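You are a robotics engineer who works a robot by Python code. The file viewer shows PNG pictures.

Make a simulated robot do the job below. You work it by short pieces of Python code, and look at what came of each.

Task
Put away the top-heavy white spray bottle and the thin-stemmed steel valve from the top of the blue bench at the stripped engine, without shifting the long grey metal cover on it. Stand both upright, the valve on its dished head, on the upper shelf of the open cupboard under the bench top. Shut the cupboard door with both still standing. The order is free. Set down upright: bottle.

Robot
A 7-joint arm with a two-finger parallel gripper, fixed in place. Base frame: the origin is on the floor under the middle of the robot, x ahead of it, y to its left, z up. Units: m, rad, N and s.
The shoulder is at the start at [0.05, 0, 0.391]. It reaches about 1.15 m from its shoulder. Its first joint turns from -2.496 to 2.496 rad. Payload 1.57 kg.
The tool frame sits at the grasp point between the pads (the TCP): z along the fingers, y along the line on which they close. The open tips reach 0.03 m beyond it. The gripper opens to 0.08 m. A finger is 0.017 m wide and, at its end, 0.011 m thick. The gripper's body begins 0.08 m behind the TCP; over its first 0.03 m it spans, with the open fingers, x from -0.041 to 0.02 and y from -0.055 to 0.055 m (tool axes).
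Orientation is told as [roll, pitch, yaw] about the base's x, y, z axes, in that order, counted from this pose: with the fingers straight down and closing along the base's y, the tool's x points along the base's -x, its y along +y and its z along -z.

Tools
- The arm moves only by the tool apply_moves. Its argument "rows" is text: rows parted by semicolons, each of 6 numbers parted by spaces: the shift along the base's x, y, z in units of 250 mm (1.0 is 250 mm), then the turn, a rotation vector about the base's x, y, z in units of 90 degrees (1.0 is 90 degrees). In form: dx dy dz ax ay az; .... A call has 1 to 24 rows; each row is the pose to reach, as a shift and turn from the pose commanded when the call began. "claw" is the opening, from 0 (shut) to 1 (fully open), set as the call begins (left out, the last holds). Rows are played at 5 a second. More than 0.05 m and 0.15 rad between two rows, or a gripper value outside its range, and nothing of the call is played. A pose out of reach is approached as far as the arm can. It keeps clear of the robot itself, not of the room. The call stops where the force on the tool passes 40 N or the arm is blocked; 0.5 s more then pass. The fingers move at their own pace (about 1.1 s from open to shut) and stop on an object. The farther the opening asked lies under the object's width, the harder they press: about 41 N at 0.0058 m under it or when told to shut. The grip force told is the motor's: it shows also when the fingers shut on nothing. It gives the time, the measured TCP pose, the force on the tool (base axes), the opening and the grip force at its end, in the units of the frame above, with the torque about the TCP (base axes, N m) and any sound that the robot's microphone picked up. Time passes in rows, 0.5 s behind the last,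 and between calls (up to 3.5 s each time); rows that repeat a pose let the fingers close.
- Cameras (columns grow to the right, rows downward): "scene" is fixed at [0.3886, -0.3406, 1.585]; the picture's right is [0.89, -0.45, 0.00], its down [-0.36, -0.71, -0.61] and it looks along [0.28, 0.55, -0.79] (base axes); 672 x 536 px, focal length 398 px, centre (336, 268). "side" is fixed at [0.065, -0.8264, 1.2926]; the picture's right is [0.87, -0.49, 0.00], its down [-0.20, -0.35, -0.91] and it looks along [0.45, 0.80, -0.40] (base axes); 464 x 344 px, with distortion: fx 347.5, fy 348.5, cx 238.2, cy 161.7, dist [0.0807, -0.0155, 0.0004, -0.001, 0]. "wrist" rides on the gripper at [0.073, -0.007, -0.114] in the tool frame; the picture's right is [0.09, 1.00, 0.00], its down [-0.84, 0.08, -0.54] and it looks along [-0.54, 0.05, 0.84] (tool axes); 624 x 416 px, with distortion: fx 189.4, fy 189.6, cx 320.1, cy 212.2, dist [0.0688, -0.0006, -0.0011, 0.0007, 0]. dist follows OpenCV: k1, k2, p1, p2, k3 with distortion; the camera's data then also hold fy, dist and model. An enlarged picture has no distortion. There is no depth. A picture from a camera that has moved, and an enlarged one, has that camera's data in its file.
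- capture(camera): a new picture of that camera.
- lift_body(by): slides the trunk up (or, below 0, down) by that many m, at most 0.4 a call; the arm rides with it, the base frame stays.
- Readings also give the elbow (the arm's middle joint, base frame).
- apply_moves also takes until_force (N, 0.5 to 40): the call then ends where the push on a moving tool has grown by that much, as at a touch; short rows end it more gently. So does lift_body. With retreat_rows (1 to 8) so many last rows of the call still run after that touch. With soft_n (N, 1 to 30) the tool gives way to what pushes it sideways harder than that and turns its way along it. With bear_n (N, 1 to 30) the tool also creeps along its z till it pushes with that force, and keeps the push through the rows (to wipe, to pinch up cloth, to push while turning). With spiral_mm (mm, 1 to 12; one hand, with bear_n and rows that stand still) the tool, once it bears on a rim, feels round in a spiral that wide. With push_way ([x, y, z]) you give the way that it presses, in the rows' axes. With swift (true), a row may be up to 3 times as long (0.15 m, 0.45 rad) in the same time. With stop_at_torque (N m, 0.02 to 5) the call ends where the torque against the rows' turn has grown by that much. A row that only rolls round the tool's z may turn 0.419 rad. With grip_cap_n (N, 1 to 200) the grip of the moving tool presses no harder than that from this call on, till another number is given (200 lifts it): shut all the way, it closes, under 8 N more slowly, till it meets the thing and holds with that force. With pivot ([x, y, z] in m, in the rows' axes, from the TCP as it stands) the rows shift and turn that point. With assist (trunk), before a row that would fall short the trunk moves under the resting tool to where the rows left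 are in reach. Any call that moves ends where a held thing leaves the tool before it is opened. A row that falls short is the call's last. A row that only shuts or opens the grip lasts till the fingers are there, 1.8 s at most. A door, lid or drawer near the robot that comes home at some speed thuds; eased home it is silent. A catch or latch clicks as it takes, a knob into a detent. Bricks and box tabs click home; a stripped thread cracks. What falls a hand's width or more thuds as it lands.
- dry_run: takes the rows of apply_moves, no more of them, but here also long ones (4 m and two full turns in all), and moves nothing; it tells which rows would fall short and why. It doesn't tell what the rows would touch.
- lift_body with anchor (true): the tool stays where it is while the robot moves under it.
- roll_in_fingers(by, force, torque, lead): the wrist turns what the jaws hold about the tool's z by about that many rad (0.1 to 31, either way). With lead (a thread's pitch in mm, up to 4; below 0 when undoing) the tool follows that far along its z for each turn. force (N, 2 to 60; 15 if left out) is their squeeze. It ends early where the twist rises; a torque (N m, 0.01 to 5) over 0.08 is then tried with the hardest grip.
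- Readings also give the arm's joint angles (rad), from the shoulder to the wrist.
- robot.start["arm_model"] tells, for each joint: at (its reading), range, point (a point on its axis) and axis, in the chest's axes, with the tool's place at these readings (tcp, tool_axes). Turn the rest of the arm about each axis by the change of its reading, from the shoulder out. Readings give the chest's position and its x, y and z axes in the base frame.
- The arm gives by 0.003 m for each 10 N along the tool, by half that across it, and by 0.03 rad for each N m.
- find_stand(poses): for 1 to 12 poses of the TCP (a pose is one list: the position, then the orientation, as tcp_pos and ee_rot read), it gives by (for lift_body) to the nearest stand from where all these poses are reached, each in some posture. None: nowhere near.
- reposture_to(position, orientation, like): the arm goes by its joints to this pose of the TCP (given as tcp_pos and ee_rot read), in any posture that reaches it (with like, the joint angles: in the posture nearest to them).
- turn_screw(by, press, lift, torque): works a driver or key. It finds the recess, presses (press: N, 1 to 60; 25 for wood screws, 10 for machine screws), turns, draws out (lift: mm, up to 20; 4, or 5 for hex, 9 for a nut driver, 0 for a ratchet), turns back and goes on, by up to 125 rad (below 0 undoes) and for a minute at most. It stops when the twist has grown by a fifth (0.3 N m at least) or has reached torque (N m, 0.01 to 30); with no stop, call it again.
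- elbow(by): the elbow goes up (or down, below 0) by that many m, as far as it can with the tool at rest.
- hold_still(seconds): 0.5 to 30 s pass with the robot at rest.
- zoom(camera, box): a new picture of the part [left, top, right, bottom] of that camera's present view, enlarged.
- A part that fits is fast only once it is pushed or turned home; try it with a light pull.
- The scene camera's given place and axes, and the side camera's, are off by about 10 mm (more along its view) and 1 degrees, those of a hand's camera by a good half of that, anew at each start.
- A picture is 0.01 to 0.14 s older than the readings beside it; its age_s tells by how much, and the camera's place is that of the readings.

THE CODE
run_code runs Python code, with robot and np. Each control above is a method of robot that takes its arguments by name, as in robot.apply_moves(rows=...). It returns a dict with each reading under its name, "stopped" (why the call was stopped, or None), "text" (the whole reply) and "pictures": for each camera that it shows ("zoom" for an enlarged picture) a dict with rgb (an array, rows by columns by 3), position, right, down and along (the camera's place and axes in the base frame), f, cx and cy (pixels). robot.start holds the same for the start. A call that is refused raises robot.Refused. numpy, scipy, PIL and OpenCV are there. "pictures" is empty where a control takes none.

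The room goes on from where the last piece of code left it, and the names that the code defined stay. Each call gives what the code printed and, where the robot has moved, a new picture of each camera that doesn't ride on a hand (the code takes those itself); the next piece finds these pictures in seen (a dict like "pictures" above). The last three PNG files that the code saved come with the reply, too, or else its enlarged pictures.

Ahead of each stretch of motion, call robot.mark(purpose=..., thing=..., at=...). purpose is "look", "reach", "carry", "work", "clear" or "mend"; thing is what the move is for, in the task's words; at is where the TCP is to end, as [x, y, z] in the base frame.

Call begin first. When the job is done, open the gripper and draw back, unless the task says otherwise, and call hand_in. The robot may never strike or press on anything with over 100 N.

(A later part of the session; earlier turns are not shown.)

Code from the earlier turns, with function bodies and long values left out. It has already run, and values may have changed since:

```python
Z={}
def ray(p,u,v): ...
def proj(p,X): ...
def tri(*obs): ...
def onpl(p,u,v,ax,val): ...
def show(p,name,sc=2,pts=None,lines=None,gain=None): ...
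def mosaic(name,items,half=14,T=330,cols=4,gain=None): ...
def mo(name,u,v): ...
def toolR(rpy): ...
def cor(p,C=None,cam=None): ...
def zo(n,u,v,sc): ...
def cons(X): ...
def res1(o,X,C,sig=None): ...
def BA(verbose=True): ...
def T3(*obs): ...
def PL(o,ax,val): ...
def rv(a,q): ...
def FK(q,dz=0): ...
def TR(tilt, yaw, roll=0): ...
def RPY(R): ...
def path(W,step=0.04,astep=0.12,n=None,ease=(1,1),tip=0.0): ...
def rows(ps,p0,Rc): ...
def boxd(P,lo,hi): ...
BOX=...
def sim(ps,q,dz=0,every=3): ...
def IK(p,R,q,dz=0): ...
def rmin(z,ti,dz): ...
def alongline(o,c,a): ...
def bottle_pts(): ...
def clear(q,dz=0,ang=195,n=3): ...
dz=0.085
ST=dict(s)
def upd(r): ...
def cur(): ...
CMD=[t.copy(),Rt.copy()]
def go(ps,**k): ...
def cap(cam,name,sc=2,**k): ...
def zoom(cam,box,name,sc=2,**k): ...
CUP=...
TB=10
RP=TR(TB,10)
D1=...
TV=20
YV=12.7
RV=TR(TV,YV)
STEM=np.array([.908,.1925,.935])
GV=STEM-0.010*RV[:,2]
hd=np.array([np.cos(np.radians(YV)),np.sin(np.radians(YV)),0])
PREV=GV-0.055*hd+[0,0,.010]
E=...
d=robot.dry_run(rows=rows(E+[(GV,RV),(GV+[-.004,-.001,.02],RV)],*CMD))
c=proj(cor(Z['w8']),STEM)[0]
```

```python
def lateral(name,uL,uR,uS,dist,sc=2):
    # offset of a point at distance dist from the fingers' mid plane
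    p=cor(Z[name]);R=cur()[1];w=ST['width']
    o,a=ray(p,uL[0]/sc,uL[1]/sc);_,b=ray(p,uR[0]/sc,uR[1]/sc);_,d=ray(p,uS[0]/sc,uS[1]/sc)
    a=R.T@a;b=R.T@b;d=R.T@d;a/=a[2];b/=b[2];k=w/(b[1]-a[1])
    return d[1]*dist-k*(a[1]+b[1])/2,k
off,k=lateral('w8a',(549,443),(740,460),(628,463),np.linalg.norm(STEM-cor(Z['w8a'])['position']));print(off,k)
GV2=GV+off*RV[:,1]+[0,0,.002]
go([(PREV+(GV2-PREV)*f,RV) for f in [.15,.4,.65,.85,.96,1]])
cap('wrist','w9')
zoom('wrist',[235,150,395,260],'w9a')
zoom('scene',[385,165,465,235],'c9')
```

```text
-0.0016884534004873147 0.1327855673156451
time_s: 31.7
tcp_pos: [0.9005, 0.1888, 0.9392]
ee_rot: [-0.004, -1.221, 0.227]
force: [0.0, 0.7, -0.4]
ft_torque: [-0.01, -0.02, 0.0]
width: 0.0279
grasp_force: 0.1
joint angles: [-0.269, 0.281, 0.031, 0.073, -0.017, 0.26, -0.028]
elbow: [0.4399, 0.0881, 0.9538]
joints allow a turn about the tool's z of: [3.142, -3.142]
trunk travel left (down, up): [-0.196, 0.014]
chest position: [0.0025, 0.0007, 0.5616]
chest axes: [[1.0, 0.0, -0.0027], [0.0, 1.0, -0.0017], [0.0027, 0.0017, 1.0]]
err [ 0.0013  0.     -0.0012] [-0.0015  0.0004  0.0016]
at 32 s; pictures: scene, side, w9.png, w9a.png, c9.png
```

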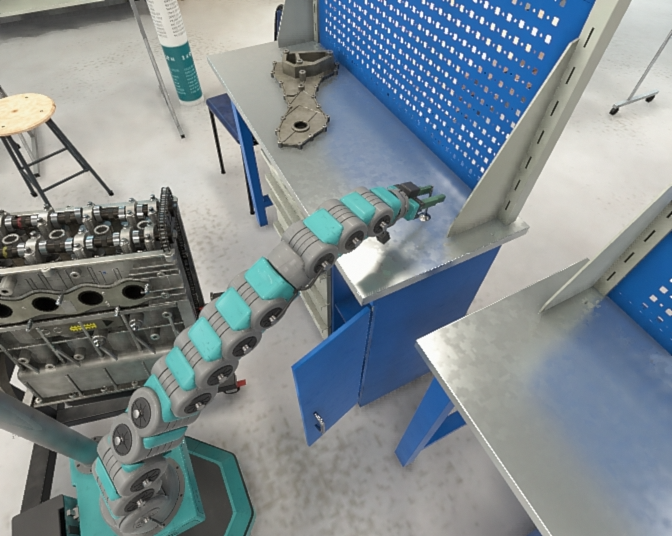

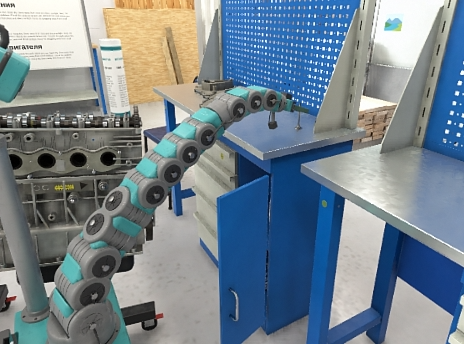

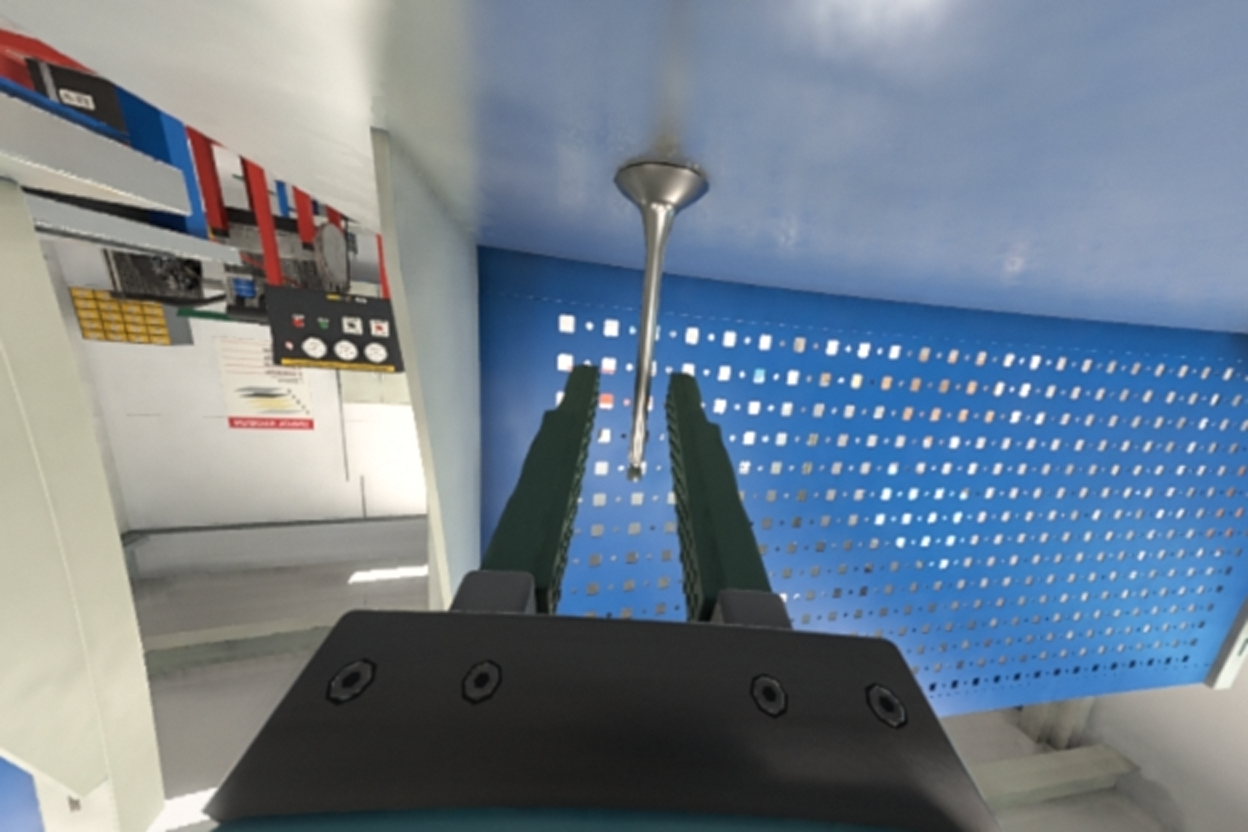

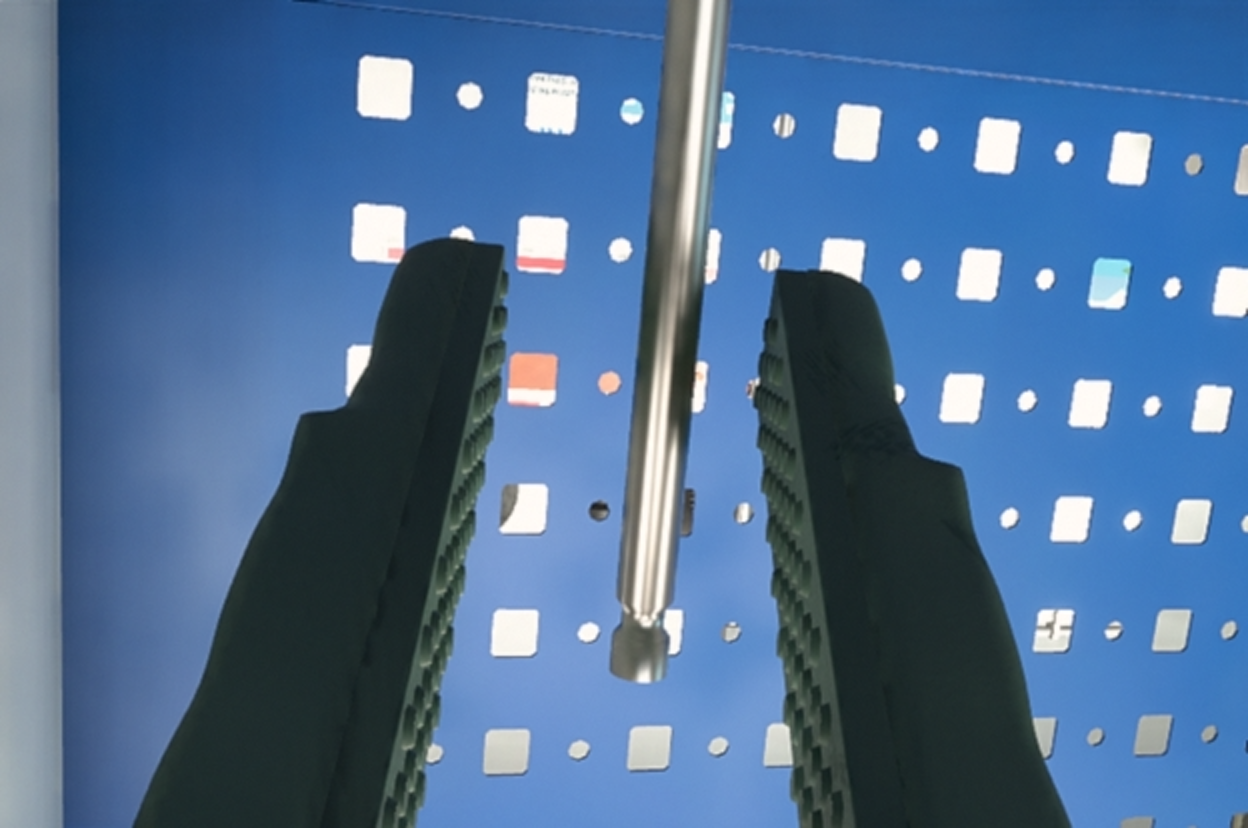

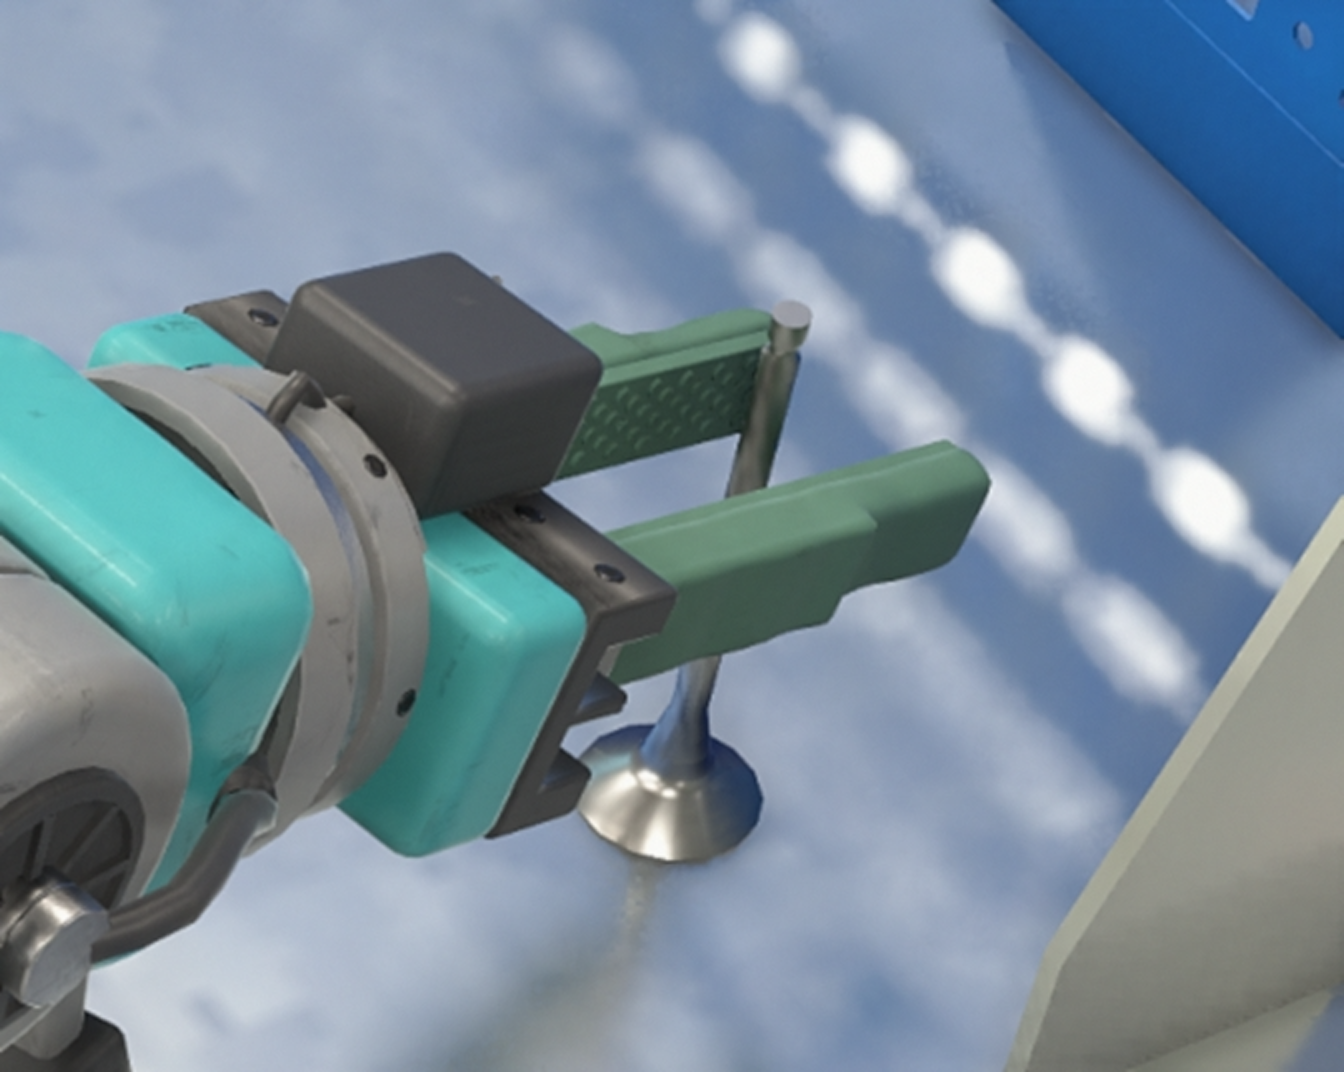

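```python
off,k=lateral('w9a',(503,246),(778,270),(657,450),np.linalg.norm(STEM-cor(Z['w9a'])['position']));print(off,k)
GV3=GV2+0.0027*RV[:,1]
go([(GV3,RV)]*6,claw=0,grip_cap_n=20)
pg,Rg=cur()
cap('wrist','w10')
zoom('side',[260,90,320,140],'s10',3,pts=[STEM])
```

```text
0.002888377769215019 0.1324925304494778
time_s: 33.3
tcp_pos: [0.9001, 0.1909, 0.9407]
ee_rot: [0.003, -1.22, 0.221]
force: [0.6, 0.0, 0.9]
mean force: [0.08, 0.29, 0.57]
ft_torque: [-0.03, -0.03, 0.01]
width: 0.004
grasp_force: 39.1
joint angles: [-0.271, 0.283, 0.03, 0.07, -0.021, 0.264, -0.019]
elbow: [0.4407, 0.0896, 0.9527]
joints allow a turn about the tool's z of: [3.142, -3.142]
trunk travel left (down, up): [-0.196, 0.014]
chest position: [0.0025, 0.0007, 0.5616]
chest axes: [[1.0, 0.0, -0.0027], [0.0, 1.0, -0.0018], [0.0027, 0.0018, 1.0]]
err [ 0.0015 -0.0005  0.0003] [0.0006 0.0019 0.0022]
at 33 s; pictures: scene, side, w10.png, s10.png
```

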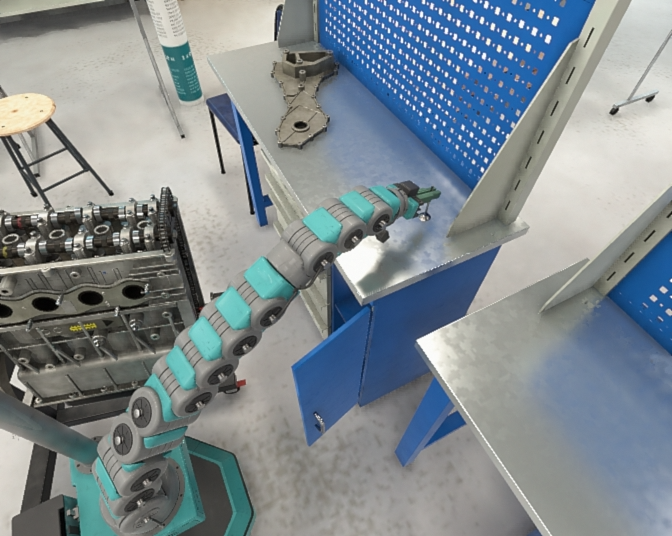

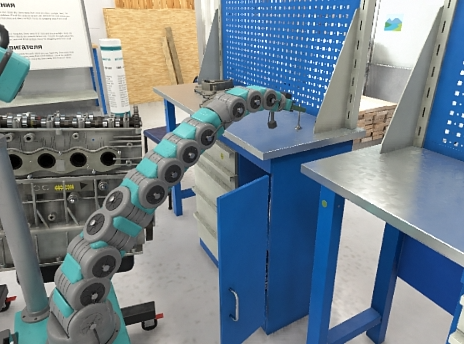

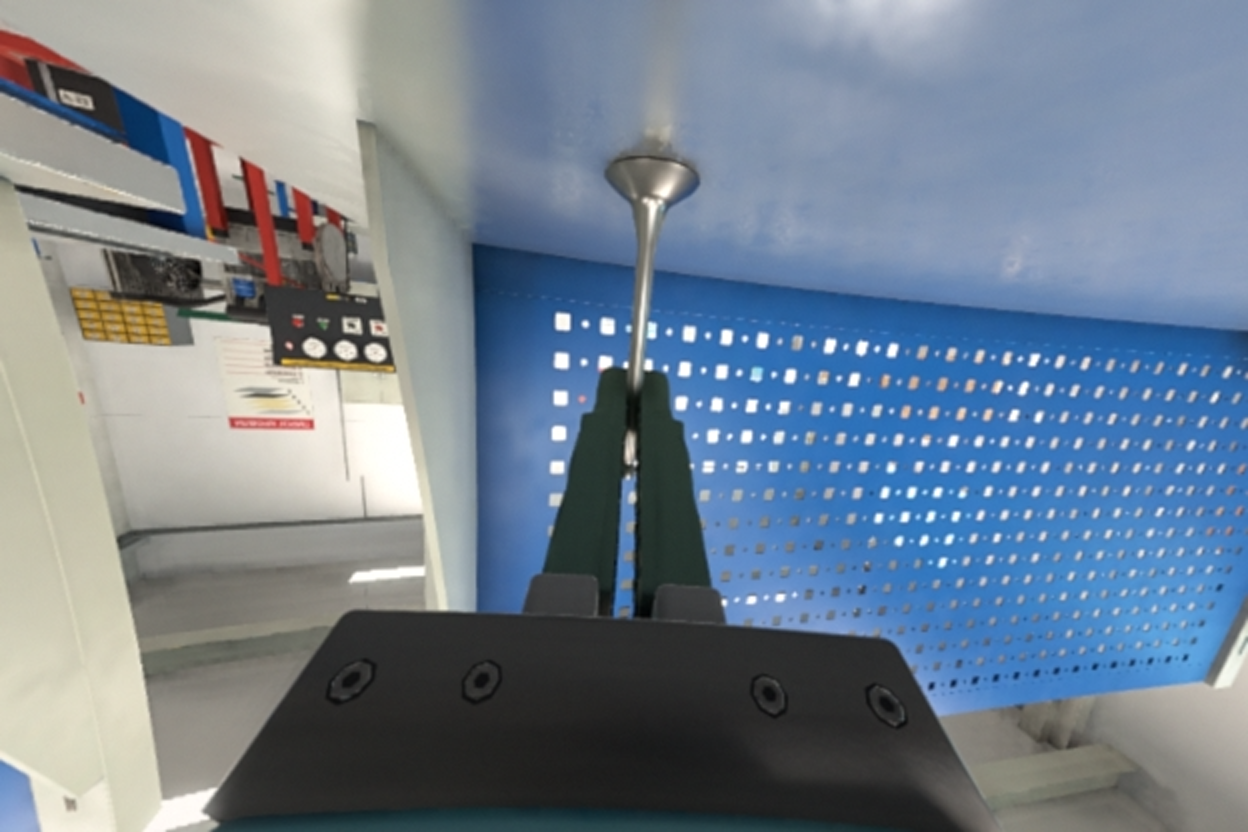

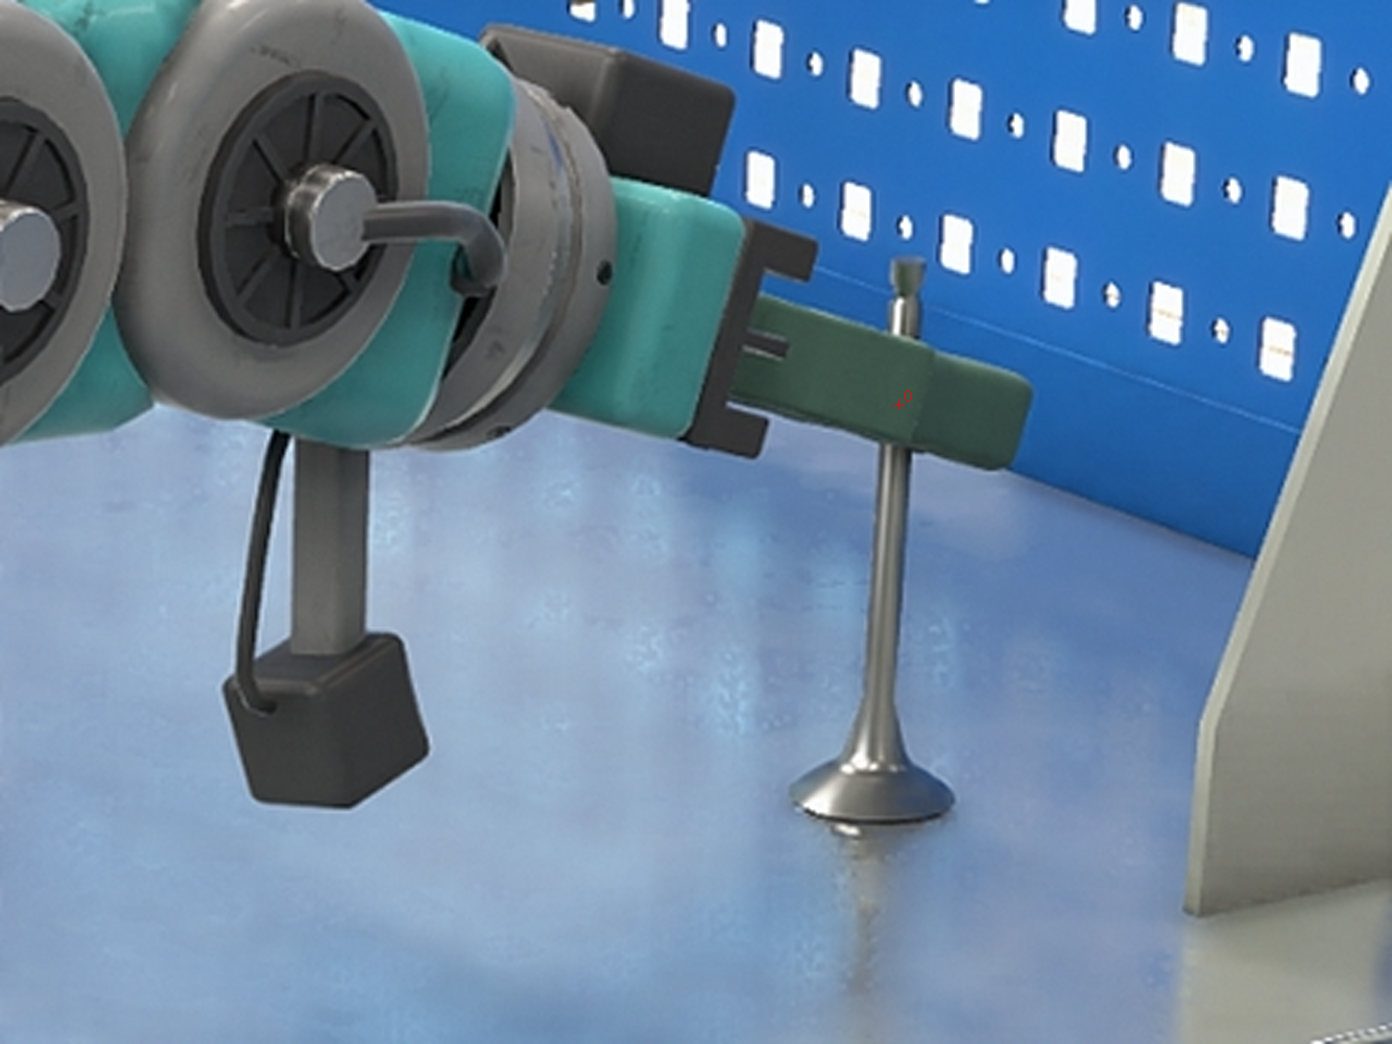

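```python
vp=[[.908+.016*np.cos(a),.1925+.016*np.sin(a),.858] for a in np.linspace(0,2*np.pi,8,endpoint=False)]+[[.908,.1925,z] for z in (.88,.9,.92,.96)]
HELD=(np.array(vp)-GV3)@RV;HW=0.008
BOX['shelf']=([.7158,.0866,.415],[1.08,.3,.4305]);BOX['bottle']=([.811,.157,.43],[.88,.265,.70])
PV=np.array([.756,.213,.513])
WV=[[*GV3,TV,YV],[.888,.189,.965,TV,YV],[.83,.181,.985,TV,13.2],[.66,.172,.985,TV,15.7],[.588,.176,.93,TV,18],[.585,.182,.83,TV,18.8],[.632,.195,.67,TV,18],[.69,.204,.56,TV,14.5],[.735,.21,.536,TV,12.5],[*PV[:2],.524,TV,12]]
F=path(WV,step=0.04);print(len(F))
sim(F,np.array(ST['joint angles']),dz,every=1)
print(robot.dry_run(rows=rows(F[:24],*CMD))['text'])
```

```text
23
0 [0.895 0.19  0.954] [-0.27  0.29  0.03  0.05 -0.03  0.28 -0.01] 0.0 [0.44 0.09 0.95] [('top', 24, 0.014), ('rail', 14, 0.079), ('rw', 14, 0.09)]
1 [0.877 0.187 0.973] [-0.27  0.27  0.03  0.07 -0.03  0.28 -0.01] 0.0 [0.42 0.09 0.97] [('top', 20, 0.033), ('rail', 14, 0.092), ('eng', 7, 0.103)]
2 [0.84  0.182 0.984] [-0.27  0.21  0.02  0.14 -0.04  0.24 -0.01] 0.0001 [0.38 0.08 1.  ] [('top', 20, 0.045), ('rail', 14, 0.101), ('eng', 8, 0.105)]
3 [0.801 0.179 0.985] [-0.26  0.16  0.02  0.21 -0.04  0.21  0.  ] 0.0 [0.34 0.07 1.03] [('top', 20, 0.046), ('rw', 26, 0.106), ('rail', 14, 0.107)]
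4 [0.761 0.176 0.985] [-0.26  0.11  0.01  0.26 -0.04  0.18  0.01] 0.0 [0.3  0.06 1.04] [('top', 20, 0.046), ('rail', 24, 0.085), ('rw', 26, 0.104)]
5 [0.722 0.174 0.985] [-0.27  0.07  0.01  0.31 -0.03  0.16  0.01] 0.0 [0.26 0.05 1.06] [('top', 20, 0.046), ('rail', 24, 0.073), ('rw', 26, 0.103)]
6 [0.683 0.172 0.985] [-0.28  0.03  0.01  0.35 -0.03  0.15  0.02] 0.0 [0.22 0.04 1.07] [('top', 20, 0.046), ('rail', 20, 0.073), ('rw', 26, 0.103)]
7 [0.644 0.172 0.982] [-0.29 -0.    0.    0.38 -0.03  0.13  0.02] 0.0 [0.18 0.04 1.07] [('top', 20, 0.043), ('rail', 20, 0.074), ('eng', 11, 0.112)]
8 [0.61  0.174 0.962] [-0.3  -0.04  0.    0.43 -0.02  0.1   0.02] 0.0 [0.15 0.03 1.07] [('top', 20, 0.028), ('rail', 20, 0.078), ('eng', 11, 0.1)]
9 [0.588 0.176 0.931] [-0.32 -0.06  0.    0.47 -0.02  0.07  0.02] 0.0 [0.14 0.03 1.06] [('top', 20, 0.038), ('rail', 20, 0.084), ('eng', 12, 0.087)]
10 [0.586 0.178 0.892] [-0.32 -0.06  0.    0.51 -0.02  0.02  0.02] 0.0 [0.14 0.03 1.05] [('top', 19, 0.041), ('rail', 20, 0.084), ('eng', 12, 0.086)]
11 [0.585 0.181 0.853] [-0.32 -0.06  0.    0.54 -0.02 -0.03  0.02] 0.0 [0.15 0.03 1.04] [('top', 19, 0.034), ('rail', 19, 0.08), ('eng', 12, 0.084)]
12 [0.586 0.183 0.814] [-0.33 -0.05 -0.    0.57 -0.02 -0.07  0.02] 0.0 [0.16 0.04 1.02] [('top', 19, 0.039), ('rail', 19, 0.078), ('eng', 12, 0.082)]
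13 [0.593 0.186 0.775] [-0.33 -0.03 -0.01  0.59 -0.01 -0.12  0.03] 0.0 [0.19 0.05 1.01] [('top', 31, 0.06), ('rail', 19, 0.071), ('door', 17, 0.073)]
14 [0.605 0.189 0.738] [-0.33 -0.   -0.01  0.6  -0.   -0.16  0.03] 0.0 [0.21 0.06 0.99] [('door', 17, 0.06), ('rail', 19, 0.066), ('eng', 11, 0.08)]
15 [0.619 0.192 0.701] [-0.33  0.03 -0.02  0.61  0.   -0.2   0.03] 0.0 [0.24 0.07 0.97] [('door', 12, 0.056), ('rail', 19, 0.078), ('eng', 11, 0.079)]
16 [0.634 0.195 0.665] [-0.33  0.06 -0.02  0.61  0.01 -0.24  0.03] 0.0 [0.27 0.08 0.95] [('door', 12, 0.054), ('eng', 11, 0.08), ('rail', 31, 0.095)]
17 [0.648 0.198 0.629] [-0.33  0.09 -0.02  0.61  0.04 -0.27  0.03] 0.0 [0.3  0.1  0.92] [('door', 12, 0.055), ('eng', 10, 0.076), ('lw', 18, 0.088)]
18 [0.665 0.2   0.593] [-0.34  0.13 -0.03  0.61  0.07 -0.3   0.03] 0.0 [0.33 0.11 0.9 ] [('door', 12, 0.058), ('eng', 8, 0.063), ('lw', 18, 0.08)]
19 [0.688 0.204 0.562] [-0.34  0.17 -0.03  0.59  0.11 -0.31  0.02] 0.0 [0.36 0.12 0.87] [('shelf', 20, 0.049), ('eng', 8, 0.055), ('door', 17, 0.057)]
20 [0.722 0.208 0.542] [-0.34  0.2  -0.04  0.55  0.16 -0.3   0.01] 0.0 [0.39 0.13 0.85] [('shelf', 26, 0.03), ('door', 17, 0.055), ('eng', 8, 0.055)]
21 [0.746 0.212 0.53 ] [-0.33  0.23 -0.04  0.53  0.18 -0.29  0.  ] 0.0 [0.4  0.14 0.83] [('shelf', 26, 0.017), ('bottle', 19, 0.033), ('door', 17, 0.053)]
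22 [0.756 0.213 0.524] [-0.32  0.24 -0.04  0.52  0.18 -0.28 -0.  ] 0.0 [0.41 0.14 0.82] [('shelf', 26, 0.011), ('bottle', 19, 0.023), ('door', 17, 0.053)]
every row is in reach
at 33 s; pictures: scene, side
```

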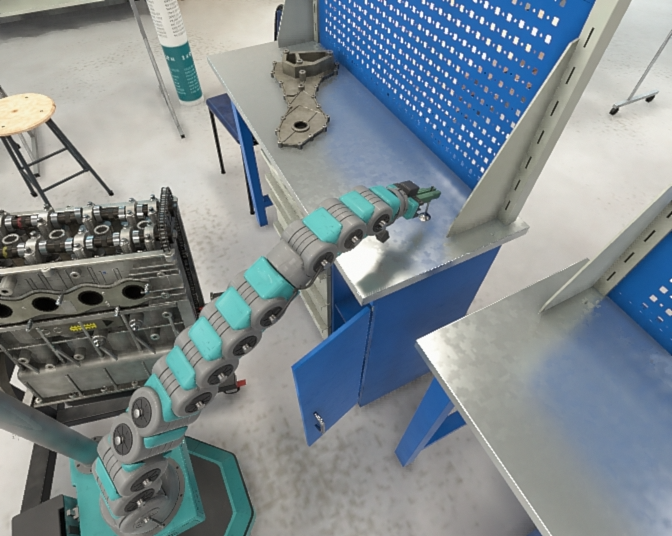

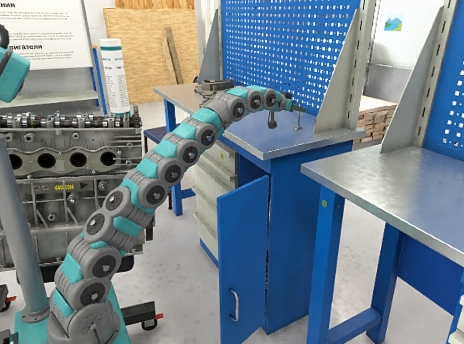

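```python
WV[3]=[.655,.172,.99,TV,15.7];WV[4]=[.584,.176,.938,TV,18]
F=path(WV[:-1]+[[.752,.2125,.527,TV,12]],n=24)
d=robot.dry_run(rows=rows(F,*CMD));assert 'every row' in d['text'],d
robot.mark(purpose='carry',thing='steel valve',at=PV.tolist())
go(F)
cap('wrist','w11',gain=0.7,lines=CUP[:3])
zoom('scene',[270,265,382,355],'c11',gain=0.7)
```

```text
time_s: 38.6
tcp_pos: [0.7515, 0.212, 0.5282]
ee_rot: [-0.005, -1.219, 0.213]
force: [-0.6, 0.0, -0.6]
ft_torque: [-0.01, 0.02, -0.03]
width: 0.0043
grasp_force: 21.2
joint angles: [-0.323, 0.23, -0.045, 0.522, 0.183, -0.284, 0.005]
elbow: [0.405, 0.1432, 0.8283]
joints allow a turn about the tool's z of: [4.014, -3.84]
trunk travel left (down, up): [-0.196, 0.014]
chest position: [0.0022, 0.0008, 0.5616]
chest axes: [[1.0, 0.0, -0.0022], [0.0, 1.0, -0.002], [0.0022, 0.002, 1.0]]
err [-0.0005 -0.0005  0.0012] [-0.0023  0.0023 -0.0011]
at 39 s; pictures: scene, side, w11.png, c11.png
```

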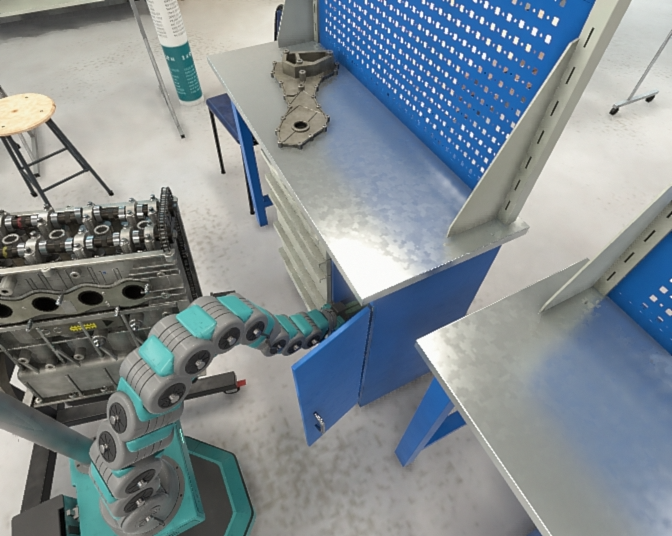

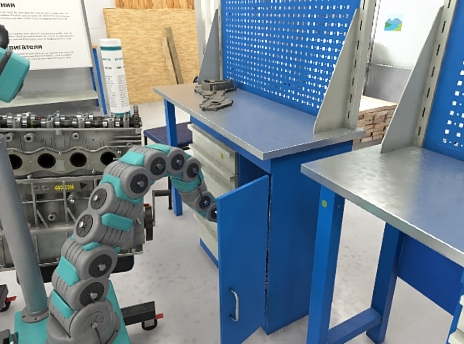

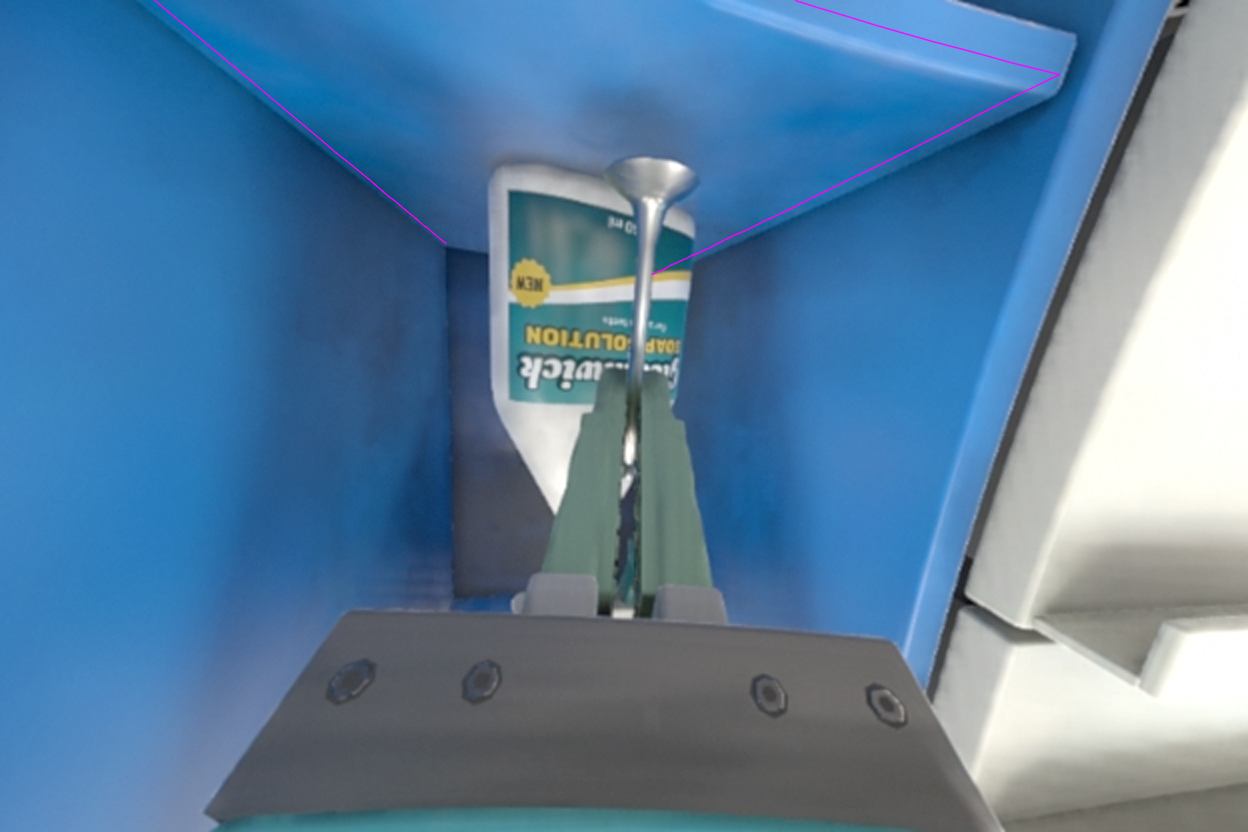

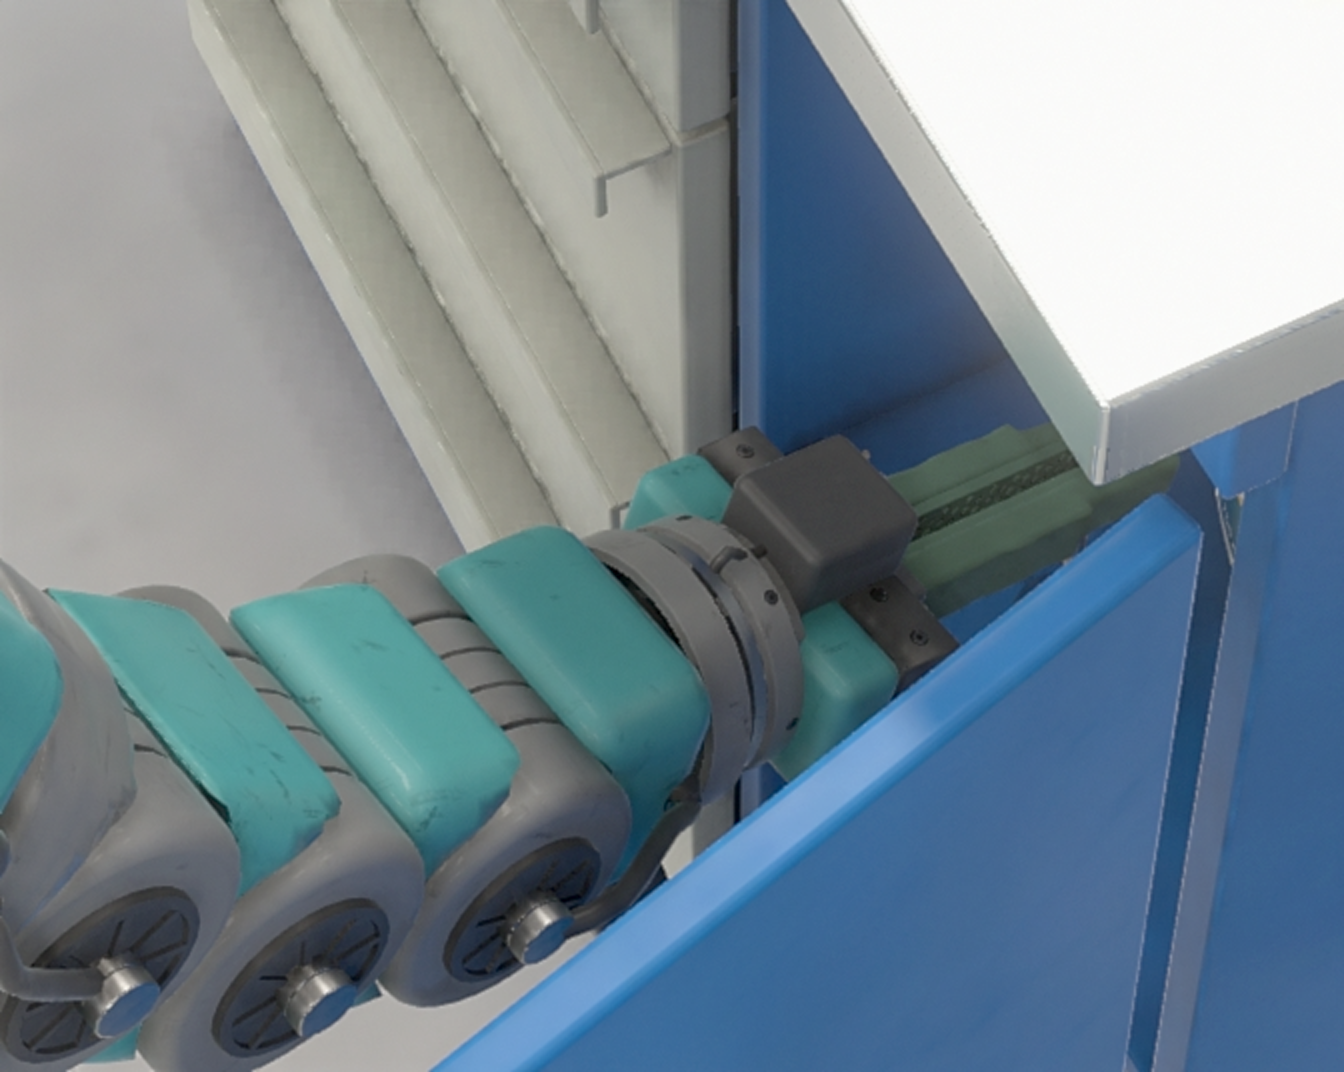

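```python
RP=TR(TV,12)
zs=[.524,.521,.519]+list(np.arange(.5175,.506,-.0015))
ps=[(np.array([min(.756,.752+.002*(i+1)),.213,z]),RP) for i,z in enumerate(zs)]
r=go(ps,until_force=2.5)
cap('wrist','w12',gain=0.7)
zoom('wrist',[265,50,385,130],'w12a',gain=0.8)
```

```text
time_s: 41.1
tcp_pos: [0.756, 0.2119, 0.5121]
ee_rot: [-0.001, -1.219, 0.21]
force: [-0.6, 1.1, 1.0]
ft_torque: [0.03, -0.01, 0.03]
width: 0.0043
grasp_force: 21.3
joint angles: [-0.318, 0.246, -0.044, 0.515, 0.176, -0.291, 0.007]
elbow: [0.414, 0.1363, 0.8164]
joints allow a turn about the tool's z of: [3.84, -3.84]
trunk travel left (down, up): [-0.197, 0.013]
chest position: [0.0021, 0.0008, 0.5616]
chest axes: [[1.0, 0.0, -0.002], [0.0, 1.0, -0.0019], [0.002, 0.0019, 1.0]]
stopped in row 10: the force on the tool changed by as much as was asked; the commanded pose now lies on the row's line, as far along as the tool got
STOPPED stopped in row 10: the force on the tool changed by as much as was asked; the commanded pose now lies on the row's line, as far along as the tool got
err [ 0.     -0.0011  0.0051] [-0.0009  0.0026 -0.0004]
at 41 s; pictures: scene, side, w12.png, w12a.png
```

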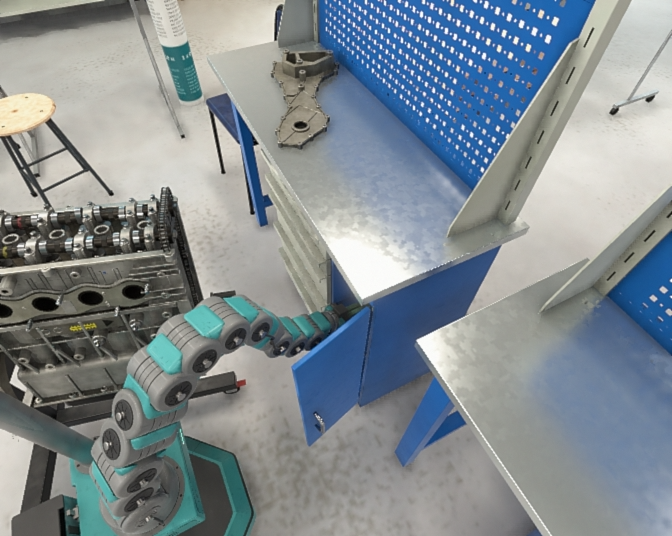

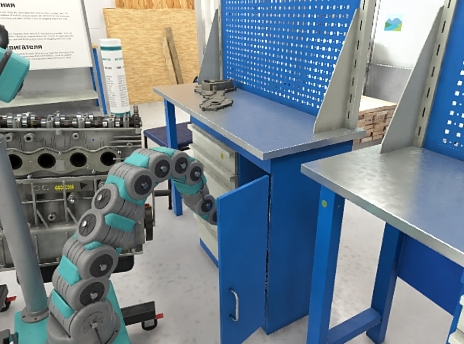

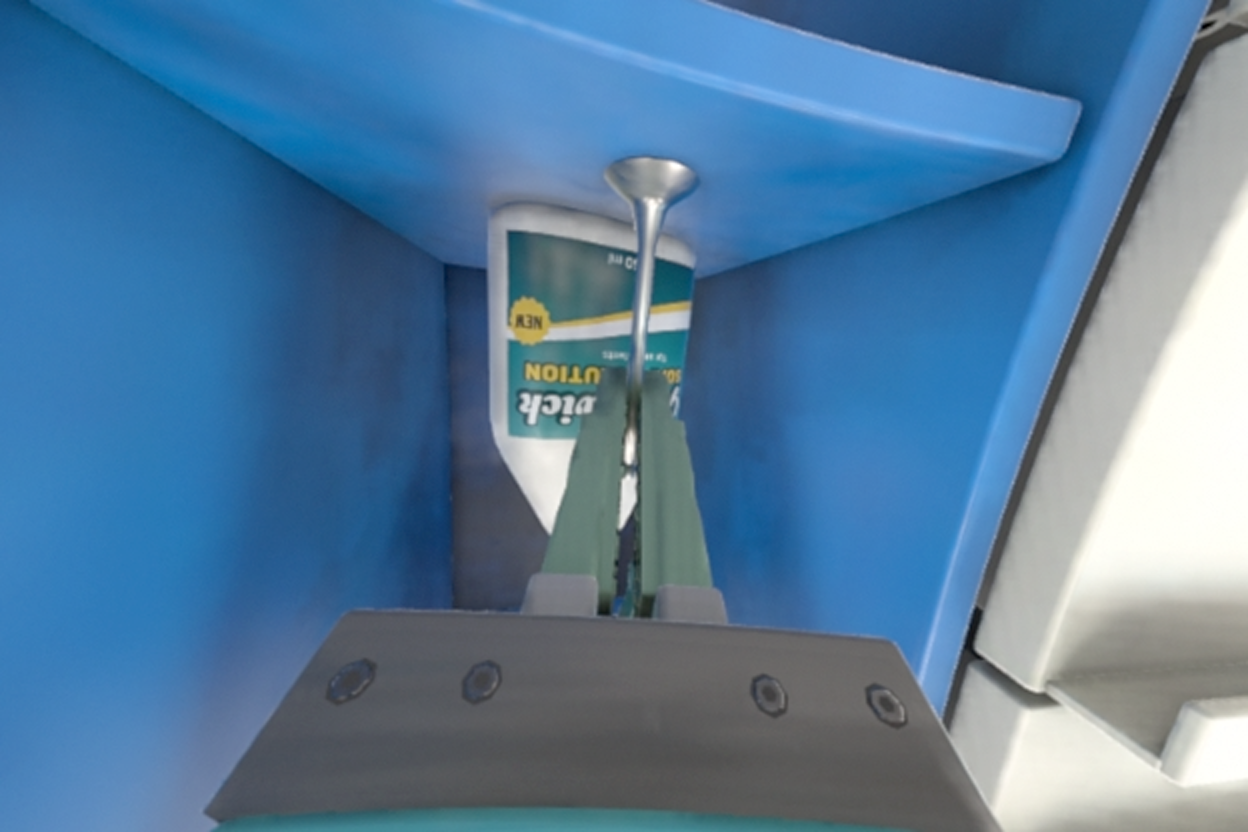

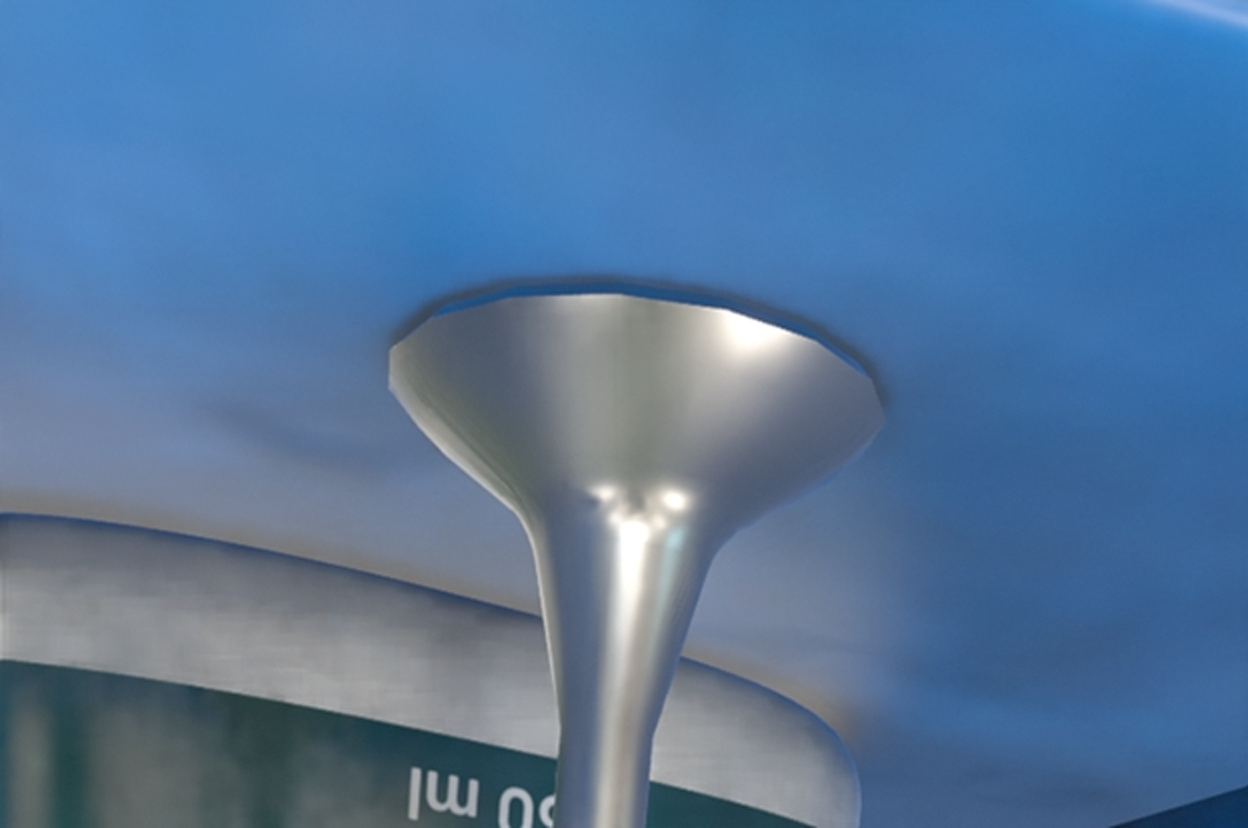

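```python
CMD[:]=[np.array([.756,.213,.5121]),RP]
HELD=None;HW=0.022
robot.mark(purpose='clear',thing='steel valve',at=[.655,.188,.575])
go([(CMD[0].copy(),RP)],claw=0.4)
D2=path([[.756,.213,.5121,TV,12],[.735,.2085,.517,TV,12],[.70,.20,.535,23,13],[.655,.188,.575,31,15]],step=0.025)
sim(D2,np.array(ST['joint angles']),dz,every=2)
d=robot.dry_run(rows=rows(D2,*CMD));assert 'every row' in d['text'],d
assert ST['width']>0.028
go(D2)
cap('wrist','w13',gain=0.7)
zoom('wrist',[220,10,420,260],'w13a',gain=0.8)
zoom('scene',[280,275,400,385],'c13',gain=0.7)
```

```text
time_s: 42.0
tcp_pos: [0.7556, 0.2123, 0.5117]
ee_rot: [-0.004, -1.218, 0.211]
force: [0.2, -0.9, 0.9]
mean force: [0.13, -0.1, 0.53]
ft_torque: [0.02, -0.05, -0.02]
width: 0.032
grasp_force: 0.1
joint angles: [-0.319, 0.246, -0.044, 0.515, 0.178, -0.291, 0.007]
elbow: [0.4149, 0.1387, 0.8148]
joints allow a turn about the tool's z of: [3.84, -3.84]
trunk travel left (down, up): [-0.197, 0.013]
chest position: [0.0022, 0.0008, 0.5616]
chest axes: [[1.0, 0.0, -0.0022], [0.0, 1.0, -0.002], [0.0022, 0.002, 1.0]]
err [-0.0004 -0.0007 -0.0004] [-0.0021  0.0034 -0.0022]
0 [0.748 0.211 0.514] [-0.33  0.24 -0.04  0.52  0.18 -0.3   0.01] 0.0 [0.41 0.14 0.82] [('bottle', 19, 0.028), ('door', 17, 0.053), ('lw', 18, 0.053)]
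2 [0.71  0.203 0.529] [-0.34  0.2  -0.04  0.56  0.16 -0.3   0.02] 0.0 [0.38 0.13 0.84] [('door', 17, 0.053), ('eng', 8, 0.054), ('lw', 18, 0.062)]
4 [0.672 0.193 0.557] [-0.33  0.15 -0.03  0.58  0.11 -0.24  0.02] 0.0 [0.35 0.11 0.89] [('door', 17, 0.051), ('eng', 8, 0.061), ('lw', 18, 0.075)]
6 [0.655 0.188 0.575] [-0.32  0.12 -0.02  0.58  0.08 -0.19  0.01] 0.0 [0.33 0.1  0.91] [('door', 17, 0.05), ('eng', 8, 0.071), ('rw', 19, 0.08)]
time_s: 43.9
tcp_pos: [0.6543, 0.1892, 0.576]
ee_rot: [0.005, -1.029, 0.254]
force: [-0.5, 0.6, 0.5]
ft_torque: [-0.01, 0.02, 0.0]
width: 0.032
grasp_force: 0.1
joint angles: [-0.321, 0.119, -0.026, 0.585, 0.08, -0.192, 0.019]
elbow: [0.3256, 0.1007, 0.9114]
joints allow a turn about the tool's z of: [4.363, -4.363]
trunk travel left (down, up): [-0.197, 0.013]
chest position: [0.0006, 0.0013, 0.5612]
chest axes: [[1.0, 0.0, -0.0015], [0.0, 1.0, -0.0017], [0.0015, 0.0017, 1.0]]
err [-0.0007  0.0012  0.001 ] [ 0.0023  0.0014 -0.0035]
at 44 s; pictures: scene, side, w13.png, w13a.png, c13.png
```

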